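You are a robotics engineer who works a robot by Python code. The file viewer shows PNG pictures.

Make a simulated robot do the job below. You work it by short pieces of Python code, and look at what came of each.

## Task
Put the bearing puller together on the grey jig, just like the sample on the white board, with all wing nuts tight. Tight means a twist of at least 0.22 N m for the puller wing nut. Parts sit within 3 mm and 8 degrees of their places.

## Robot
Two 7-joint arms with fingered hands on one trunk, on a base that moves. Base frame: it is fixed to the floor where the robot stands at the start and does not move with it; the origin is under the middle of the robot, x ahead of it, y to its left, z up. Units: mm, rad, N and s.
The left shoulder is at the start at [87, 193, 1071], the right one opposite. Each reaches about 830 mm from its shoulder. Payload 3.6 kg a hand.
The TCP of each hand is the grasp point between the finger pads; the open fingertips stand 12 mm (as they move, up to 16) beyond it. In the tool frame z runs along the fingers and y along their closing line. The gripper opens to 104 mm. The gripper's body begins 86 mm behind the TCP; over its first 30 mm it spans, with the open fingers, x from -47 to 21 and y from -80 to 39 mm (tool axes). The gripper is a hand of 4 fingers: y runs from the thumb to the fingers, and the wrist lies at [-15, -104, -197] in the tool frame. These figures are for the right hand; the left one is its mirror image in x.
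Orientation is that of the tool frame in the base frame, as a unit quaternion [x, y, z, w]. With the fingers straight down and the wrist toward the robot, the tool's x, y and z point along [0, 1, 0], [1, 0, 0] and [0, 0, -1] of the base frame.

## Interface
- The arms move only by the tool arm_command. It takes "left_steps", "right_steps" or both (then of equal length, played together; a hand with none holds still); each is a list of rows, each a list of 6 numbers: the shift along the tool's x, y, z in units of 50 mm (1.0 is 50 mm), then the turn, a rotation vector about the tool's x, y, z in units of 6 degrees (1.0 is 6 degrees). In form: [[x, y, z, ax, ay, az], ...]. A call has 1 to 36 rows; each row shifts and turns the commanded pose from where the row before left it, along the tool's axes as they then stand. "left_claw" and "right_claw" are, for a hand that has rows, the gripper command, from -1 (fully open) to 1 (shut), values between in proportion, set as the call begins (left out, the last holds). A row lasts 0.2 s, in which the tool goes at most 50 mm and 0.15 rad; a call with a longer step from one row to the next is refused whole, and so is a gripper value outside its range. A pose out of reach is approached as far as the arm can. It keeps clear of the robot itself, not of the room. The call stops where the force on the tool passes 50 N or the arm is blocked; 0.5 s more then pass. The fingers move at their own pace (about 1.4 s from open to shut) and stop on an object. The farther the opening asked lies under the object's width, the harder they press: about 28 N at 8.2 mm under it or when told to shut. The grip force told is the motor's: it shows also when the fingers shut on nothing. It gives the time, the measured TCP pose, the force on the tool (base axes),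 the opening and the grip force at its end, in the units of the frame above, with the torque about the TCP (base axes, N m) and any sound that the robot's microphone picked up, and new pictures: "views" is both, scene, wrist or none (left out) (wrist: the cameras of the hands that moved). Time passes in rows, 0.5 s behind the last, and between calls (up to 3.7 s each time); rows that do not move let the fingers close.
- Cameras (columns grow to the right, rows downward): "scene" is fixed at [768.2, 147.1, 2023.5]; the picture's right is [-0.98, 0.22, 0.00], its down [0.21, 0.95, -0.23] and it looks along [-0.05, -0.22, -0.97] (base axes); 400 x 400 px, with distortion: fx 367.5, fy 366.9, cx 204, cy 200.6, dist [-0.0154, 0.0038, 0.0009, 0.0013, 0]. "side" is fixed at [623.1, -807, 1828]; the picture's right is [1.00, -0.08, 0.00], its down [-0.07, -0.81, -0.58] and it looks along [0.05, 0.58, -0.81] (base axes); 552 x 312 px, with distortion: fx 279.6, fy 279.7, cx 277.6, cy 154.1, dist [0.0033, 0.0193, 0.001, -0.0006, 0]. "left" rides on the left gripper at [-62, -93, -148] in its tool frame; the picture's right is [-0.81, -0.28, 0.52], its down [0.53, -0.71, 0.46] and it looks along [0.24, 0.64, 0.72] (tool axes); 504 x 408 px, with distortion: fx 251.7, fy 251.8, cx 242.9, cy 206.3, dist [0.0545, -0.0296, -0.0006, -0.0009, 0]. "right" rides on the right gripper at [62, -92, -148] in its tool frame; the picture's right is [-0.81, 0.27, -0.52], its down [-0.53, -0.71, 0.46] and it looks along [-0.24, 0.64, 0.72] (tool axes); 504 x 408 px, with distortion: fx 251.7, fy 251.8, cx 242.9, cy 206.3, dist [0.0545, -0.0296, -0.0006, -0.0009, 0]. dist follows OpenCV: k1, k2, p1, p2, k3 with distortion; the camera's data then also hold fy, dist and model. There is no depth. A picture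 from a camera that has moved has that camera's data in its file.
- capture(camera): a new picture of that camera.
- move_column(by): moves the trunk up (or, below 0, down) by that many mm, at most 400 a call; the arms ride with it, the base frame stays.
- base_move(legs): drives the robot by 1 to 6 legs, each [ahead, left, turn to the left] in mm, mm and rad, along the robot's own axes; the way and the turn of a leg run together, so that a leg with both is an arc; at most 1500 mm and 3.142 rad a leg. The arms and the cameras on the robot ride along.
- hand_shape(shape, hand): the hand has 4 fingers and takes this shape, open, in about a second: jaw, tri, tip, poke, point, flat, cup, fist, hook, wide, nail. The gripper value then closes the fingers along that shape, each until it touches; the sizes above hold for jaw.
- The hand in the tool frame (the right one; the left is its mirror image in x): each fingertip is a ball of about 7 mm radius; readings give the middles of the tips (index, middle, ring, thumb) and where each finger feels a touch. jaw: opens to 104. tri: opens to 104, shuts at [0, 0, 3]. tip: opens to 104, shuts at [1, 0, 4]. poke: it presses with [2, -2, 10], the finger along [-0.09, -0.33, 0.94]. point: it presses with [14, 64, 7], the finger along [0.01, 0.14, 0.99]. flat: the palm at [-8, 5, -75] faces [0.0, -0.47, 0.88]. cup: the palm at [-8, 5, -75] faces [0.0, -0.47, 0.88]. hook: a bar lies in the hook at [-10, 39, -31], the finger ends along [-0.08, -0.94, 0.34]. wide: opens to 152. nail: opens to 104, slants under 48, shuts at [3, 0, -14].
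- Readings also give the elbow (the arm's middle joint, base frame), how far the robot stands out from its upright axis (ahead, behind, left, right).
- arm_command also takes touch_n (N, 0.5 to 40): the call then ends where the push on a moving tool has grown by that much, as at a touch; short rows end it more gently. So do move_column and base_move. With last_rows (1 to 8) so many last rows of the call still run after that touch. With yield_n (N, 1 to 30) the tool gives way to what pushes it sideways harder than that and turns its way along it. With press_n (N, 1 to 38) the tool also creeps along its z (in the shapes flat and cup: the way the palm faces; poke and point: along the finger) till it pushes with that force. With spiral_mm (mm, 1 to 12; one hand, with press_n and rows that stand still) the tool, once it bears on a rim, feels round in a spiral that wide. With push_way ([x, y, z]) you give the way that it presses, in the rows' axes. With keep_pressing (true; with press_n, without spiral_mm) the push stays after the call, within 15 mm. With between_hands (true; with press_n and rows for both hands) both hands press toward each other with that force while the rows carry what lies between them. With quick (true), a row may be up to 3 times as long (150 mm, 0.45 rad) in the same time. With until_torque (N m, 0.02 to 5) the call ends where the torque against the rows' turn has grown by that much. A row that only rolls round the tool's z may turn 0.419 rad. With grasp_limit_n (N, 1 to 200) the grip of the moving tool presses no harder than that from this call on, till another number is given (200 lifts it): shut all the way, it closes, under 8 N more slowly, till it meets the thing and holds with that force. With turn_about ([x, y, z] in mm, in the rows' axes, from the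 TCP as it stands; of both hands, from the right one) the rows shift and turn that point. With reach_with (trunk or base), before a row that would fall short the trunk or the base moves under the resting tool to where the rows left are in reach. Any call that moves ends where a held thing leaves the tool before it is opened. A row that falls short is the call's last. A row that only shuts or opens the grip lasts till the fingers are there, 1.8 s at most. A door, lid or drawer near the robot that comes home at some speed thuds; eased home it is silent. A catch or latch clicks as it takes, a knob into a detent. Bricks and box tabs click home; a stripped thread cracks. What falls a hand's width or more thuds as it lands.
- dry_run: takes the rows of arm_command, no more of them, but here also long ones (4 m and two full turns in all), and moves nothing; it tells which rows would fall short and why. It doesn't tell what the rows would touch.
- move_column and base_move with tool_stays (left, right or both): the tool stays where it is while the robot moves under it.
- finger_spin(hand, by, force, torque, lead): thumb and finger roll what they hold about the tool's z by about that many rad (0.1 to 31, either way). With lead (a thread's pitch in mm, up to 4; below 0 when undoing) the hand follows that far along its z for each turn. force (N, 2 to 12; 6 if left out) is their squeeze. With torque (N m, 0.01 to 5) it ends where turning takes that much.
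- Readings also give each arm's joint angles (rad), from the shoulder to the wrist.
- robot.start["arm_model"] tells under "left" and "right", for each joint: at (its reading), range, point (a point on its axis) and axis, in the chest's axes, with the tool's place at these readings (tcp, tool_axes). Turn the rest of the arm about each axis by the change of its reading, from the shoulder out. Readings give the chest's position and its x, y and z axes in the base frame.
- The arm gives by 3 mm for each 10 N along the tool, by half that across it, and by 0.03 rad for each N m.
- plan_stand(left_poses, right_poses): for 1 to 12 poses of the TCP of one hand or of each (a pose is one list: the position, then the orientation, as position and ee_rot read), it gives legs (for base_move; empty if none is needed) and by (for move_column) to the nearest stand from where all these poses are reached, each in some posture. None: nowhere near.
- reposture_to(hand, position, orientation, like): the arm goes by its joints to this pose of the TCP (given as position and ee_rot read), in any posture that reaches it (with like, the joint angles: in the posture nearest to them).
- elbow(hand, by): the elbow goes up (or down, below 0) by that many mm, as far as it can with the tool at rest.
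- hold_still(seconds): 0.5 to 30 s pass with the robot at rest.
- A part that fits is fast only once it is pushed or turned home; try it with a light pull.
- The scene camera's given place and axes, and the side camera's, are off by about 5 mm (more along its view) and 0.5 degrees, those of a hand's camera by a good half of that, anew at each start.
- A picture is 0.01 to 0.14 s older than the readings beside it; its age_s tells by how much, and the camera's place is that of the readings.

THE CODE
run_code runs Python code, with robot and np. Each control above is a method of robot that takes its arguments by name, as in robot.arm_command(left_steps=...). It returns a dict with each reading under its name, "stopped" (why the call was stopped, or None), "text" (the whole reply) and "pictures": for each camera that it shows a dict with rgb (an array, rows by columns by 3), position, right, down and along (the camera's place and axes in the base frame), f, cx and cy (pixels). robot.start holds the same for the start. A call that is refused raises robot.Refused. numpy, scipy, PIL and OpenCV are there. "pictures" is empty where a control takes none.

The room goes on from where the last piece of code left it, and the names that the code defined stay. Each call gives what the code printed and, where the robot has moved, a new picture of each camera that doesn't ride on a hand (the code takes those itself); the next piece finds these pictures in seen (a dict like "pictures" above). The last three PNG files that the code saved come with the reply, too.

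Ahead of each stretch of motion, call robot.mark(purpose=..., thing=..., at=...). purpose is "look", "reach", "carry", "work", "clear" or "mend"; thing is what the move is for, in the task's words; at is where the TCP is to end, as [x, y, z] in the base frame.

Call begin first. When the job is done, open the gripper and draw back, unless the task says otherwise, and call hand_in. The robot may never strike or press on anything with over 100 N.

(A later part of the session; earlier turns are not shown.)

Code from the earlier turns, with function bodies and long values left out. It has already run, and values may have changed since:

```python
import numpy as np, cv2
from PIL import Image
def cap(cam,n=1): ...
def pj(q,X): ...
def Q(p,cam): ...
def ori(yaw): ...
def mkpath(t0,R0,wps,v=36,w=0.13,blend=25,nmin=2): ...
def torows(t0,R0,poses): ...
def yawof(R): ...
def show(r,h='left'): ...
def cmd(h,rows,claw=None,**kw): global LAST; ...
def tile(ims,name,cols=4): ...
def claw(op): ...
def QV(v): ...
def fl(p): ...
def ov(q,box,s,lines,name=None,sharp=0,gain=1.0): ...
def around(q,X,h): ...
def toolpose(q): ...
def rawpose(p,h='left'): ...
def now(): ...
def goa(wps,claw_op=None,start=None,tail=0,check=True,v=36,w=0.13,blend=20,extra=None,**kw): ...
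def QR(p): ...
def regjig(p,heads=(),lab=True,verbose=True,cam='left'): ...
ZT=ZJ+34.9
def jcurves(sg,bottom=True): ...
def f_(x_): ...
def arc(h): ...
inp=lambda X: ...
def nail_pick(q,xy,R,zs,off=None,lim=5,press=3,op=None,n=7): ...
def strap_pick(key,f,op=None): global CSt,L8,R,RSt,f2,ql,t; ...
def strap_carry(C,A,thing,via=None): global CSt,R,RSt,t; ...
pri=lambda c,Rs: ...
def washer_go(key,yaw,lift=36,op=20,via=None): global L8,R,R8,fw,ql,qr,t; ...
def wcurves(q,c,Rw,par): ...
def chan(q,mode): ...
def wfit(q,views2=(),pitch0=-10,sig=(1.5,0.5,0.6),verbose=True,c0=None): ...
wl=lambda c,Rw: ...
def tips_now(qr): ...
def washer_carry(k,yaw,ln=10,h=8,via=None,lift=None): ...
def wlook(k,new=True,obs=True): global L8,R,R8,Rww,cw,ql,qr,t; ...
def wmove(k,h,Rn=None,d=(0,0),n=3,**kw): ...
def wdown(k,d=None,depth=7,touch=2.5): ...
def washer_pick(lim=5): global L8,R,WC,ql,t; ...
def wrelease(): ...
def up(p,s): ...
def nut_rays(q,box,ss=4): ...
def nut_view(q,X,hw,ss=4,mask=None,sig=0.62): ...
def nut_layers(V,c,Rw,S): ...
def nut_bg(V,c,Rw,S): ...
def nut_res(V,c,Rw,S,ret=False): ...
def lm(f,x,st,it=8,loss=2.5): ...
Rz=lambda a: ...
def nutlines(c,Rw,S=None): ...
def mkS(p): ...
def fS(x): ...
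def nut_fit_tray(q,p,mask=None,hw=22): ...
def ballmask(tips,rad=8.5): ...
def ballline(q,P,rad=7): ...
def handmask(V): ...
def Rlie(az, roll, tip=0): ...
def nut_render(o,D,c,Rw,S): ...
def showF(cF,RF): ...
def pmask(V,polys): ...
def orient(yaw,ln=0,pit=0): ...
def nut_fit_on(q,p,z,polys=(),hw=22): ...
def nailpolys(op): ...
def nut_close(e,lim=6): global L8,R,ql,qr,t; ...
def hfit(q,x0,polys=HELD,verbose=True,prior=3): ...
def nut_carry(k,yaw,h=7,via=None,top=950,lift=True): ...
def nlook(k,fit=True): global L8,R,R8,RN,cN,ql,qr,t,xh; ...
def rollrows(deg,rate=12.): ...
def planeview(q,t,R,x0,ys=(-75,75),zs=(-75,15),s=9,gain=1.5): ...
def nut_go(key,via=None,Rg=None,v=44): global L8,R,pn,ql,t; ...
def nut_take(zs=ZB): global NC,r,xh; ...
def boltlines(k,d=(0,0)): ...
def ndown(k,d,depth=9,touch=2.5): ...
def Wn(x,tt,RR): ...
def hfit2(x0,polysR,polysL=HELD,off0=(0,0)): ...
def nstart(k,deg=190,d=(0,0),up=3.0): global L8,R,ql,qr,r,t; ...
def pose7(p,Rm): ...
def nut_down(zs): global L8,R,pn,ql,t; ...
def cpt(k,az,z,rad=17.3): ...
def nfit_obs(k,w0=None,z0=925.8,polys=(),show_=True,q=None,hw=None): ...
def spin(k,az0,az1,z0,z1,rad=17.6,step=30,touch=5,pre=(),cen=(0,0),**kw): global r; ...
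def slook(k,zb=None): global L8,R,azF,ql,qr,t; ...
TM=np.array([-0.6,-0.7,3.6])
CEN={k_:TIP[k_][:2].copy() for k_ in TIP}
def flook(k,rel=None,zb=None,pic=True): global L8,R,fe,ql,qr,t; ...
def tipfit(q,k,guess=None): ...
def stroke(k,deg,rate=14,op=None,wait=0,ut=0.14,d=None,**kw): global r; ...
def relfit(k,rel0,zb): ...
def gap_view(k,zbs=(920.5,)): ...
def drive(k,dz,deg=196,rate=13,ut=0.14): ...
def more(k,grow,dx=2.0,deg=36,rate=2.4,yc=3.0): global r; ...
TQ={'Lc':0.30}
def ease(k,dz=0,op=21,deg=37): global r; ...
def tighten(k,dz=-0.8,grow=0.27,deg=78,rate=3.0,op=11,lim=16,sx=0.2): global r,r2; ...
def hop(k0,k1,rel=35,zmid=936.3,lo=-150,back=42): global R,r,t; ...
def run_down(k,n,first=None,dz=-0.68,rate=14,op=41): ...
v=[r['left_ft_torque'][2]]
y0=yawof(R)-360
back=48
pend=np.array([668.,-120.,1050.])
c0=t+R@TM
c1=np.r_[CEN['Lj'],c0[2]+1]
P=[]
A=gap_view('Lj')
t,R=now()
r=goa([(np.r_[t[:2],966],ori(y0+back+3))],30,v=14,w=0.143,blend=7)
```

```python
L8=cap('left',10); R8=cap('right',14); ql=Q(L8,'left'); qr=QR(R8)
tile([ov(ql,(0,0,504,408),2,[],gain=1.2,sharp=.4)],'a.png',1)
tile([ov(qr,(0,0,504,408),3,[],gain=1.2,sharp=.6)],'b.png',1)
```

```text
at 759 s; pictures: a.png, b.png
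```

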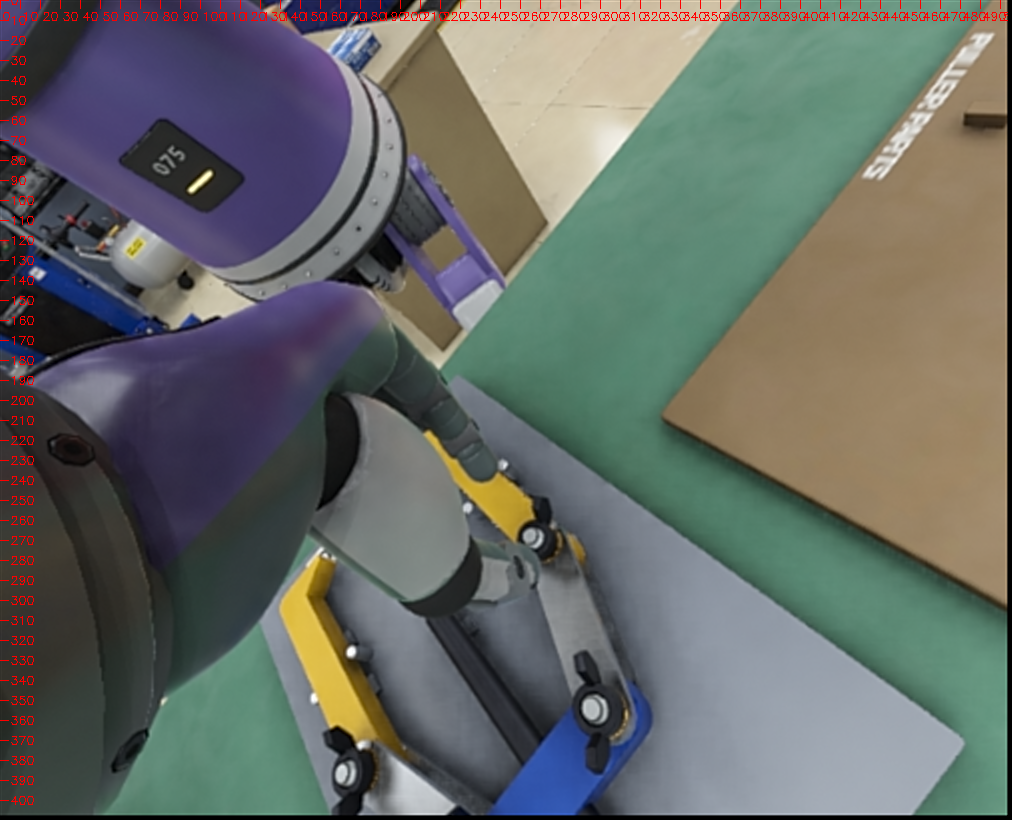

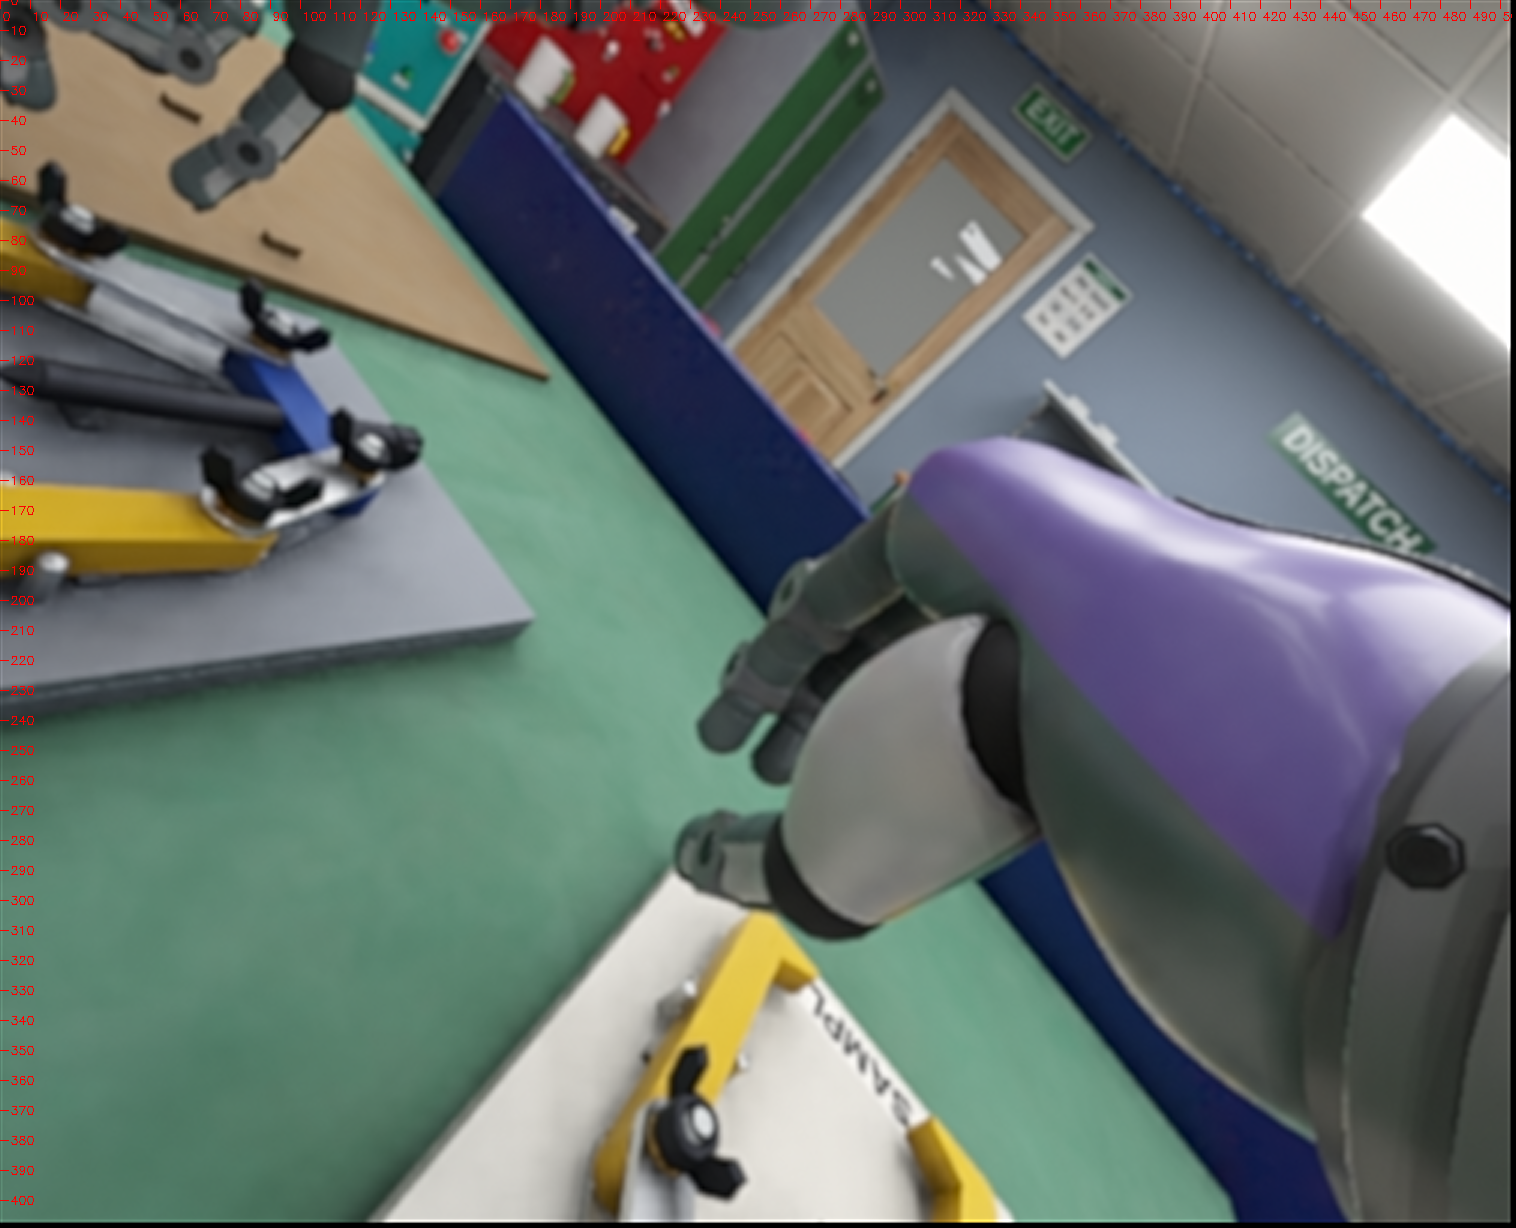

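```python
from matplotlib.path import Path as MP
tl,Rl=toolpose(ql)
# camera in tool frame
Cp=Rl.T@(np.array(ql['position'])-tl); Cax={a:Rl.T@np.array(ql[a]) for a in ('right','down','along')}
def camat(p,Rn):
    q=dict(ql); q['position']=p+Rn@Cp
    for a in Cax: q[a]=Rn@Cax[a]
    return q
hand=np.array([[0,0],[160,0],[210,70],[200,140],[245,200],[245,280],[275,330],[240,345],[130,340],[70,408],[0,408]],np.float32)
pts=np.array([np.r_[CEN[k_],930] for k_ in CEN]+[[582,-137,915],[571,-255,915],[800,-218,910],[640,-128,915],[630,-275,915]])
res=[]
for yw in range(-210,-19,15):
  for x in range(600,801,25):
    for y in range(-140,61,25):
      for z in (1020,1050,1080):
        p=np.array([x,y,z],float); q=camat(p,ori(yw)); 
        dz=(pts-q['position'])@q['along']
        if dz.min()<50: continue
        uv=pj(q,pts); m=min(min(-cv2.pointPolygonTest(hand,(float(u),float(v)),True),u,504-u,v,408-v) for u,v in uv)
        if m>12: res.append((round(float(dz.mean())),round(m),yw,x,y,z))
res.sort(); print(len(res)); 
for yw in range(-210,-19,15): print([r_ for r_ in res if r_[2]==yw][:4])
```

```text
335
[]
[]
[]
[]
[]
[]
[(337, 15, -120, 800, -140, 1050), (356, 13, -120, 775, -140, 1080), (359, 25, -120, 800, -140, 1080), (376, 13, -120, 800, -115, 1080)]
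[(293, 15, -105, 800, -140, 1020), (315, 25, -105, 800, -140, 1050), (332, 15, -105, 800, -115, 1050), (337, 34, -105, 800, -140, 1080)]
[(301, 14, -90, 800, -90, 1020), (313, 15, -90, 775, -115, 1050), (317, 14, -90, 800, -65, 1020), (319, 16, -90, 775, -140, 1080)]
[(296, 12, -75, 775, -65, 1020), (300, 15, -75, 750, -115, 1050), (310, 29, -75, 775, -40, 1020), (314, 13, -75, 750, -90, 1050)]
[(281, 12, -60, 725, -90, 1020), (281, 14, -60, 725, -140, 1050), (292, 17, -60, 725, -115, 1050), (292, 23, -60, 725, -65, 1020)]
[(267, 14, -45, 700, -115, 1020), (275, 15, -45, 700, -90, 1020), (282, 12, -45, 700, -65, 1020), (282, 16, -45, 700, -140, 1050)]
[(265, 16, -30, 675, -140, 1020), (284, 15, -30, 650, -115, 1020), (287, 22, -30, 675, -140, 1050), (287, 32, -30, 650, -90, 1020)]
at 759 s; pictures: none, as the robot has not moved
```

```python
t,R=now(); pend=np.array([698.,-55.,1040.])
P=mkpath(t,R,[(np.array([693.,-135.,1000.]),ori(-160)),(pend,ori(-45))],v=20,w=0.143,blend=15); rowsL=torows(t,R,P)
tr,Rr=rawpose(robot.capture(camera='right')['pictures']['right'],'right')
n=len(rowsL); w_=np.sin(np.pi*(np.arange(n)+.5)/n)**2; s_=np.cumsum(w_)/w_.sum()
rowsR=torows(tr,Rr,[(tr+s*np.array([-90.,-30.,60.]),Rr) for s in s_])
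x_=robot.dry_run(left_steps=rowsL,right_steps=rowsR); print(n,x_['text'])
assert 'every row' in x_['text'] and 'short' not in x_['text']
robot.mark(purpose='clear',thing='bearing puller',at=fl(pend))
r=robot.arm_command(left_steps=rowsL,right_steps=rowsR,left_claw=-1,right_claw=-1)
show(r,'left'); show(r,'right')
L8=cap('left',16); ql=Q(L8,'left')
tile([ov(ql,(0,0,504,408),3,[],gain=1.2,sharp=.4)],'a.png',1)
```

```text
22 left hand would fall short: row 20, 21 (row 20: joint 4 at its end (1 is at the shoulder); short by 3.0 mm and 0.07 rad; the last pose is in reach with the trunk moved by 50.0 mm; with reach_with the robot looks for a place from which the rows are in reach)
left fingertips at the last pose, as now bent (base frame): [[712.0, -71.0, 1034.0], [700.0, -46.0, 1085.0], [709.0, -33.0, 1094.0], [680.0, -40.0, 1035.0]]
right fingertips at the last pose, as now bent (base frame): [[586.0, -445.0, 1060.0], [593.0, -460.0, 1063.0], [598.0, -475.0, 1069.0], [563.0, -464.0, 1049.0]]
Traceback (most recent call last):
  File "code288", line 7, in <module>
    assert 'every row' in x_['text'] and 'short' not in x_['text']
           ^^^^^^^^^^^^^^^^^^^^^^^^^^^^^^^^^^^^^^^^^^^^^^^^^^^^^^^
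AssertionError
at 759 s; pictures: scene, side
```

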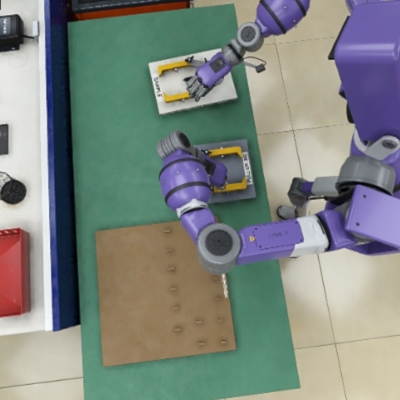

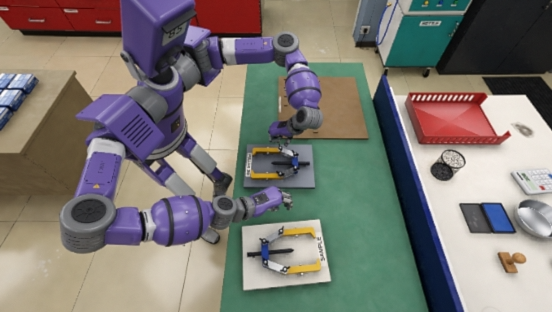

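```python
ok=None
for pe,yw in (((730,-70,1030),-60),((750,-70,1030),-68),((775,-50,1030),-75)):
    pend=np.array(pe,float)
    P=mkpath(t,R,[(np.array([698.,-135.,998.]),ori(-165)),(pend,ori(yw))],v=20,w=0.143,blend=15); rowsL=torows(t,R,P)
    n=len(rowsL); w_=np.sin(np.pi*(np.arange(n)+.5)/n)**2; s_=np.cumsum(w_)/w_.sum()
    rowsR=torows(tr,Rr,[(tr+s*np.array([-80.,-30.,55.]),Rr) for s in s_])
    x_=robot.dry_run(left_steps=rowsL,right_steps=rowsR); print(pe,n,x_['text'][:200])
    if 'every row' in x_['text'] and 'short' not in x_['text']: ok=pe; break
assert ok
robot.mark(purpose='clear',thing='bearing puller',at=fl(pend))
r=robot.arm_command(left_steps=rowsL,right_steps=rowsR,left_claw=-1,right_claw=-1)
show(r,'left'); show(r,'right')
L8=cap('left',16); ql=Q(L8,'left')
tile([ov(ql,(0,0,504,408),3,[],gain=1.2,sharp=.4)],'a.png',1)
```

```text
(730, -70, 1030) 20 every row is in reach
left fingertips at the last pose, as now bent (base frame): [[740.0, -90.0, 1024.0], [734.0, -63.0, 1075.0], [746.0, -52.0, 1084.0], [717.0, -51.0, 1025.0]]
right fingertips at t
left t 763.0 [ 729.3  -71.6 1029.1] yaw -59.6 tilt [ 0.23 -0.41] F [0.5, 0.1, 1.5] T [0.02, -0.03, 0.0] open 98.5 grip 0.1 | left joints allow a turn about the tool's z of: [3.665, -0.524] / right joints allow a turn about the tool's z of: [2.618, -6.283]
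right t 763.0 [ 584.2 -457.1 1052.6] yaw 28.1 tilt [24.88  3.19] F [0.5, -0.2, 0.3] T [-0.01, 0.01, -0.01] open 99.0 grip 0.0 | left joints allow a turn about the tool's z of: [3.665, -0.524] / right joints allow a turn about the tool's z of: [2.618, -6.283]
at 763 s; pictures: scene, side, a.png
```

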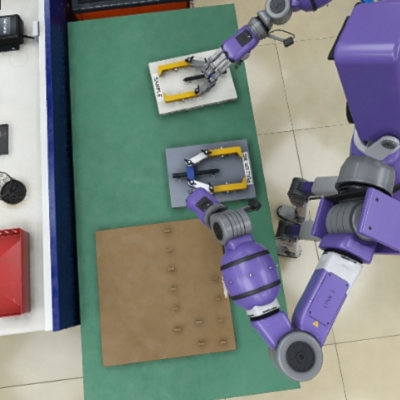

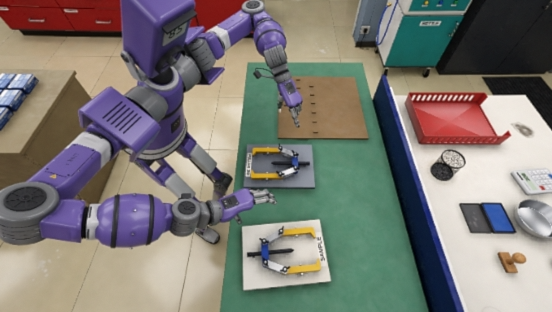

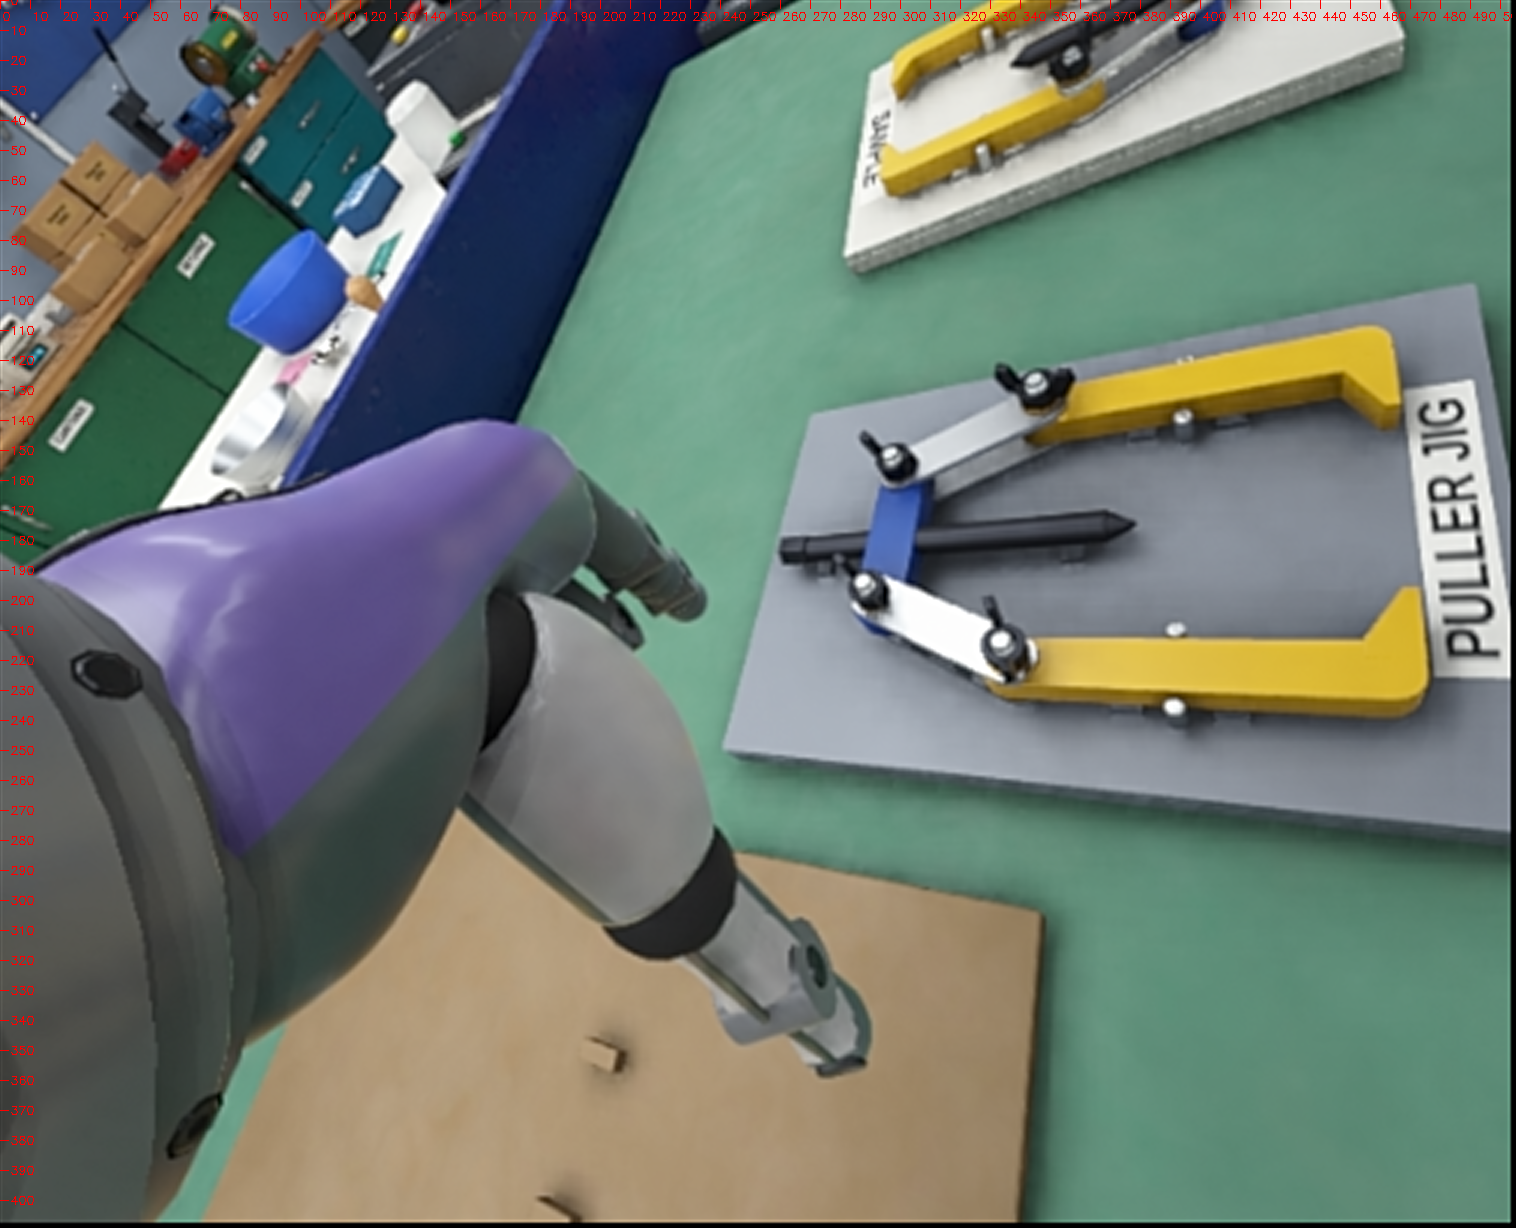

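```python
qj=regjig(L8,())
def ortho(q,c,ang,z,W,H,s=5):
    u,v=np.meshgrid((np.arange(int(W*s))/s-W/2),-(np.arange(int(H*s))/s-H/2)); ca,sa=np.cos(ang),np.sin(ang)
    Pw=np.c_[(c[0]+ca*u-sa*v).ravel(),(c[1]+sa*u+ca*v).ravel(),np.full(u.size,z)]
    uv=np.vstack([pj(q,Pw[i:i+200000]) for i in range(0,len(Pw),200000)]).astype(np.float32)
    return np.clip(cv2.remap(q['f32'].astype(np.float32),uv[:,0].reshape(u.shape),uv[:,1].reshape(u.shape),cv2.INTER_CUBIC),0,255).astype(np.uint8)
mid=(CEN['Lc']+CEN['Rc'])/2; ax=mid-(CEN['Lj']+CEN['Rj'])/2; ang=np.arctan2(ax[1],ax[0]); print('axis',np.degrees(ang))
c=mid-65*ax/np.linalg.norm(ax)
im=ortho(qj,c,ang,915.5,270,190,6)
for y in range(-80,81,20): cv2.line(im,(0,int((95-y)*6)),(1620,int((95-y)*6)),(255,0,0),1)
Image.fromarray(im).save('a.png')
ls=[]
for k_ in CEN: ls+= [(np.array([np.r_[CEN[k_],ZT]]),0)]
tile([ov(qj,around(qj,np.r_[CEN[k_],925],22),11,[(np.array([np.r_[CEN[k_],ZT]]),0)],gain=1.4,sharp=.5) for k_ in CEN],'b.png',4)
sc=cap('scene',16); sd=cap('side',16)
qs=Q(sc,'scene'); qd=Q(sd,'side')
tile([ov(qs,(140,40,265,215),6,[],gain=1.1,sharp=.5),ov(qd,(230,135,345,300),6,[],gain=1.1,sharp=.5)],'c.png',2)
```

```text
reg ['far37', 'left40', 'near9', 'right33', 'l140', 'l26', 'l320', 'l48'] [-0.84  0.97 -0.07] [0.04 0.01 0.03] rms 0.48
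axis -5.494210873140732
at 763 s; pictures: a.png, b.png, c.png
```

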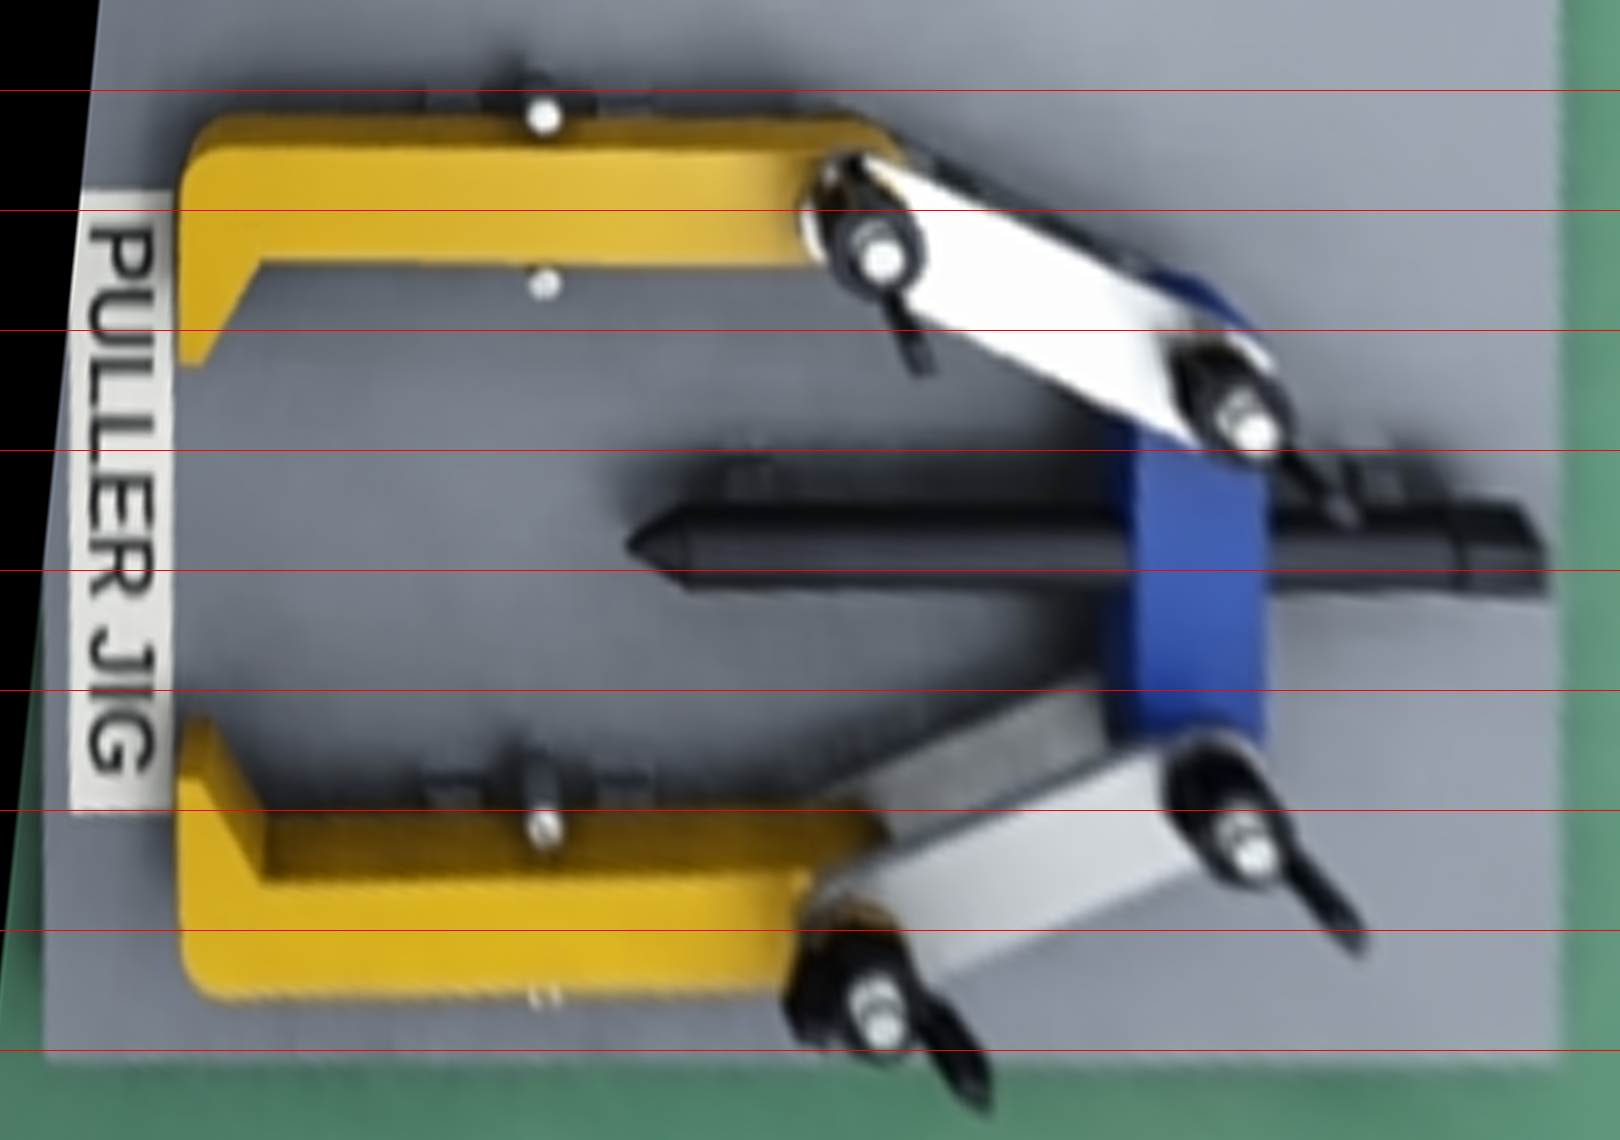

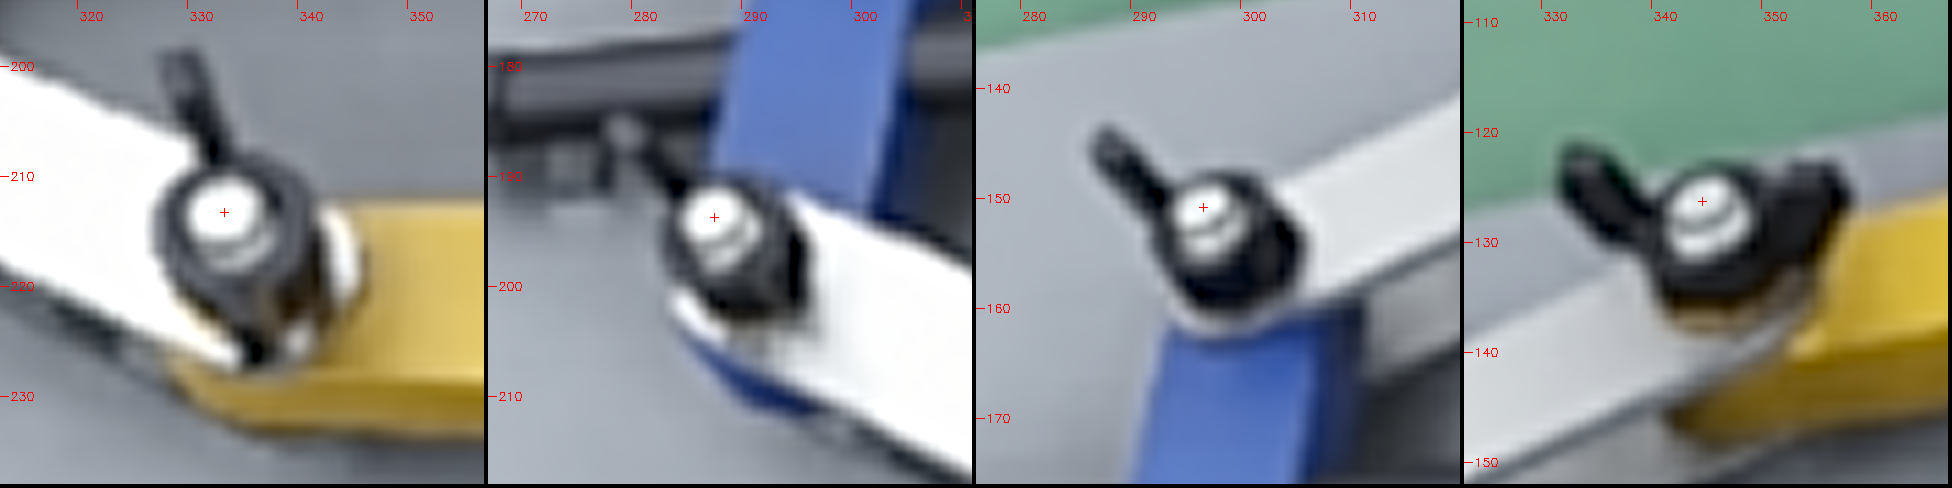

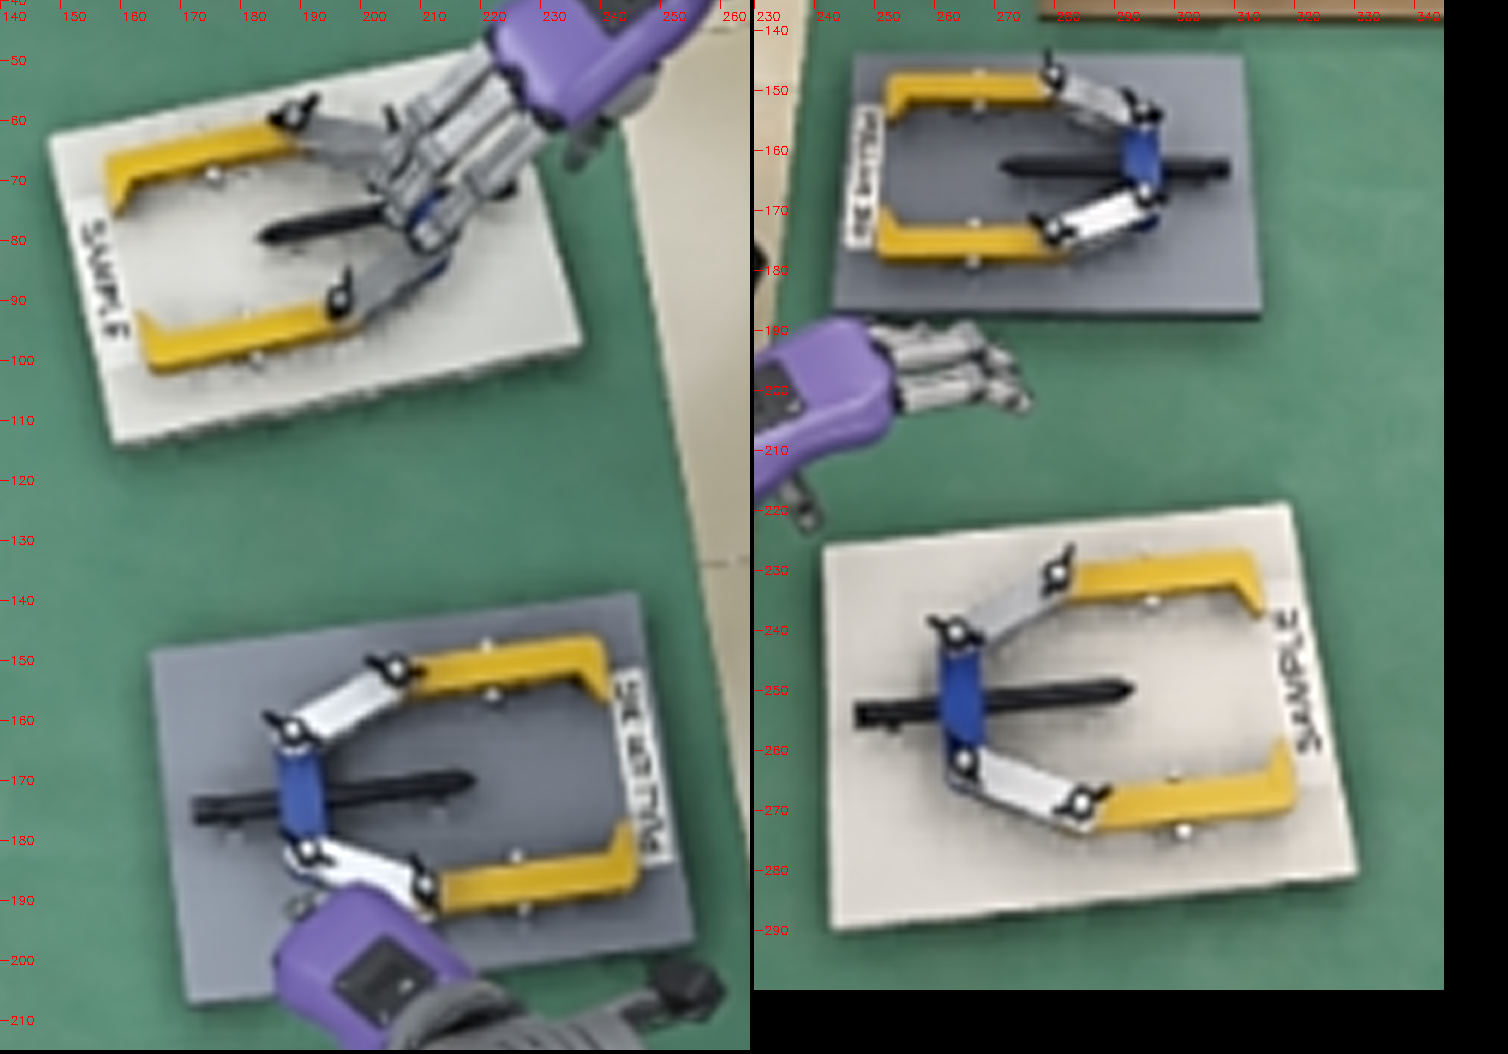

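Request:
hand_in()

```text
Handed in.
```

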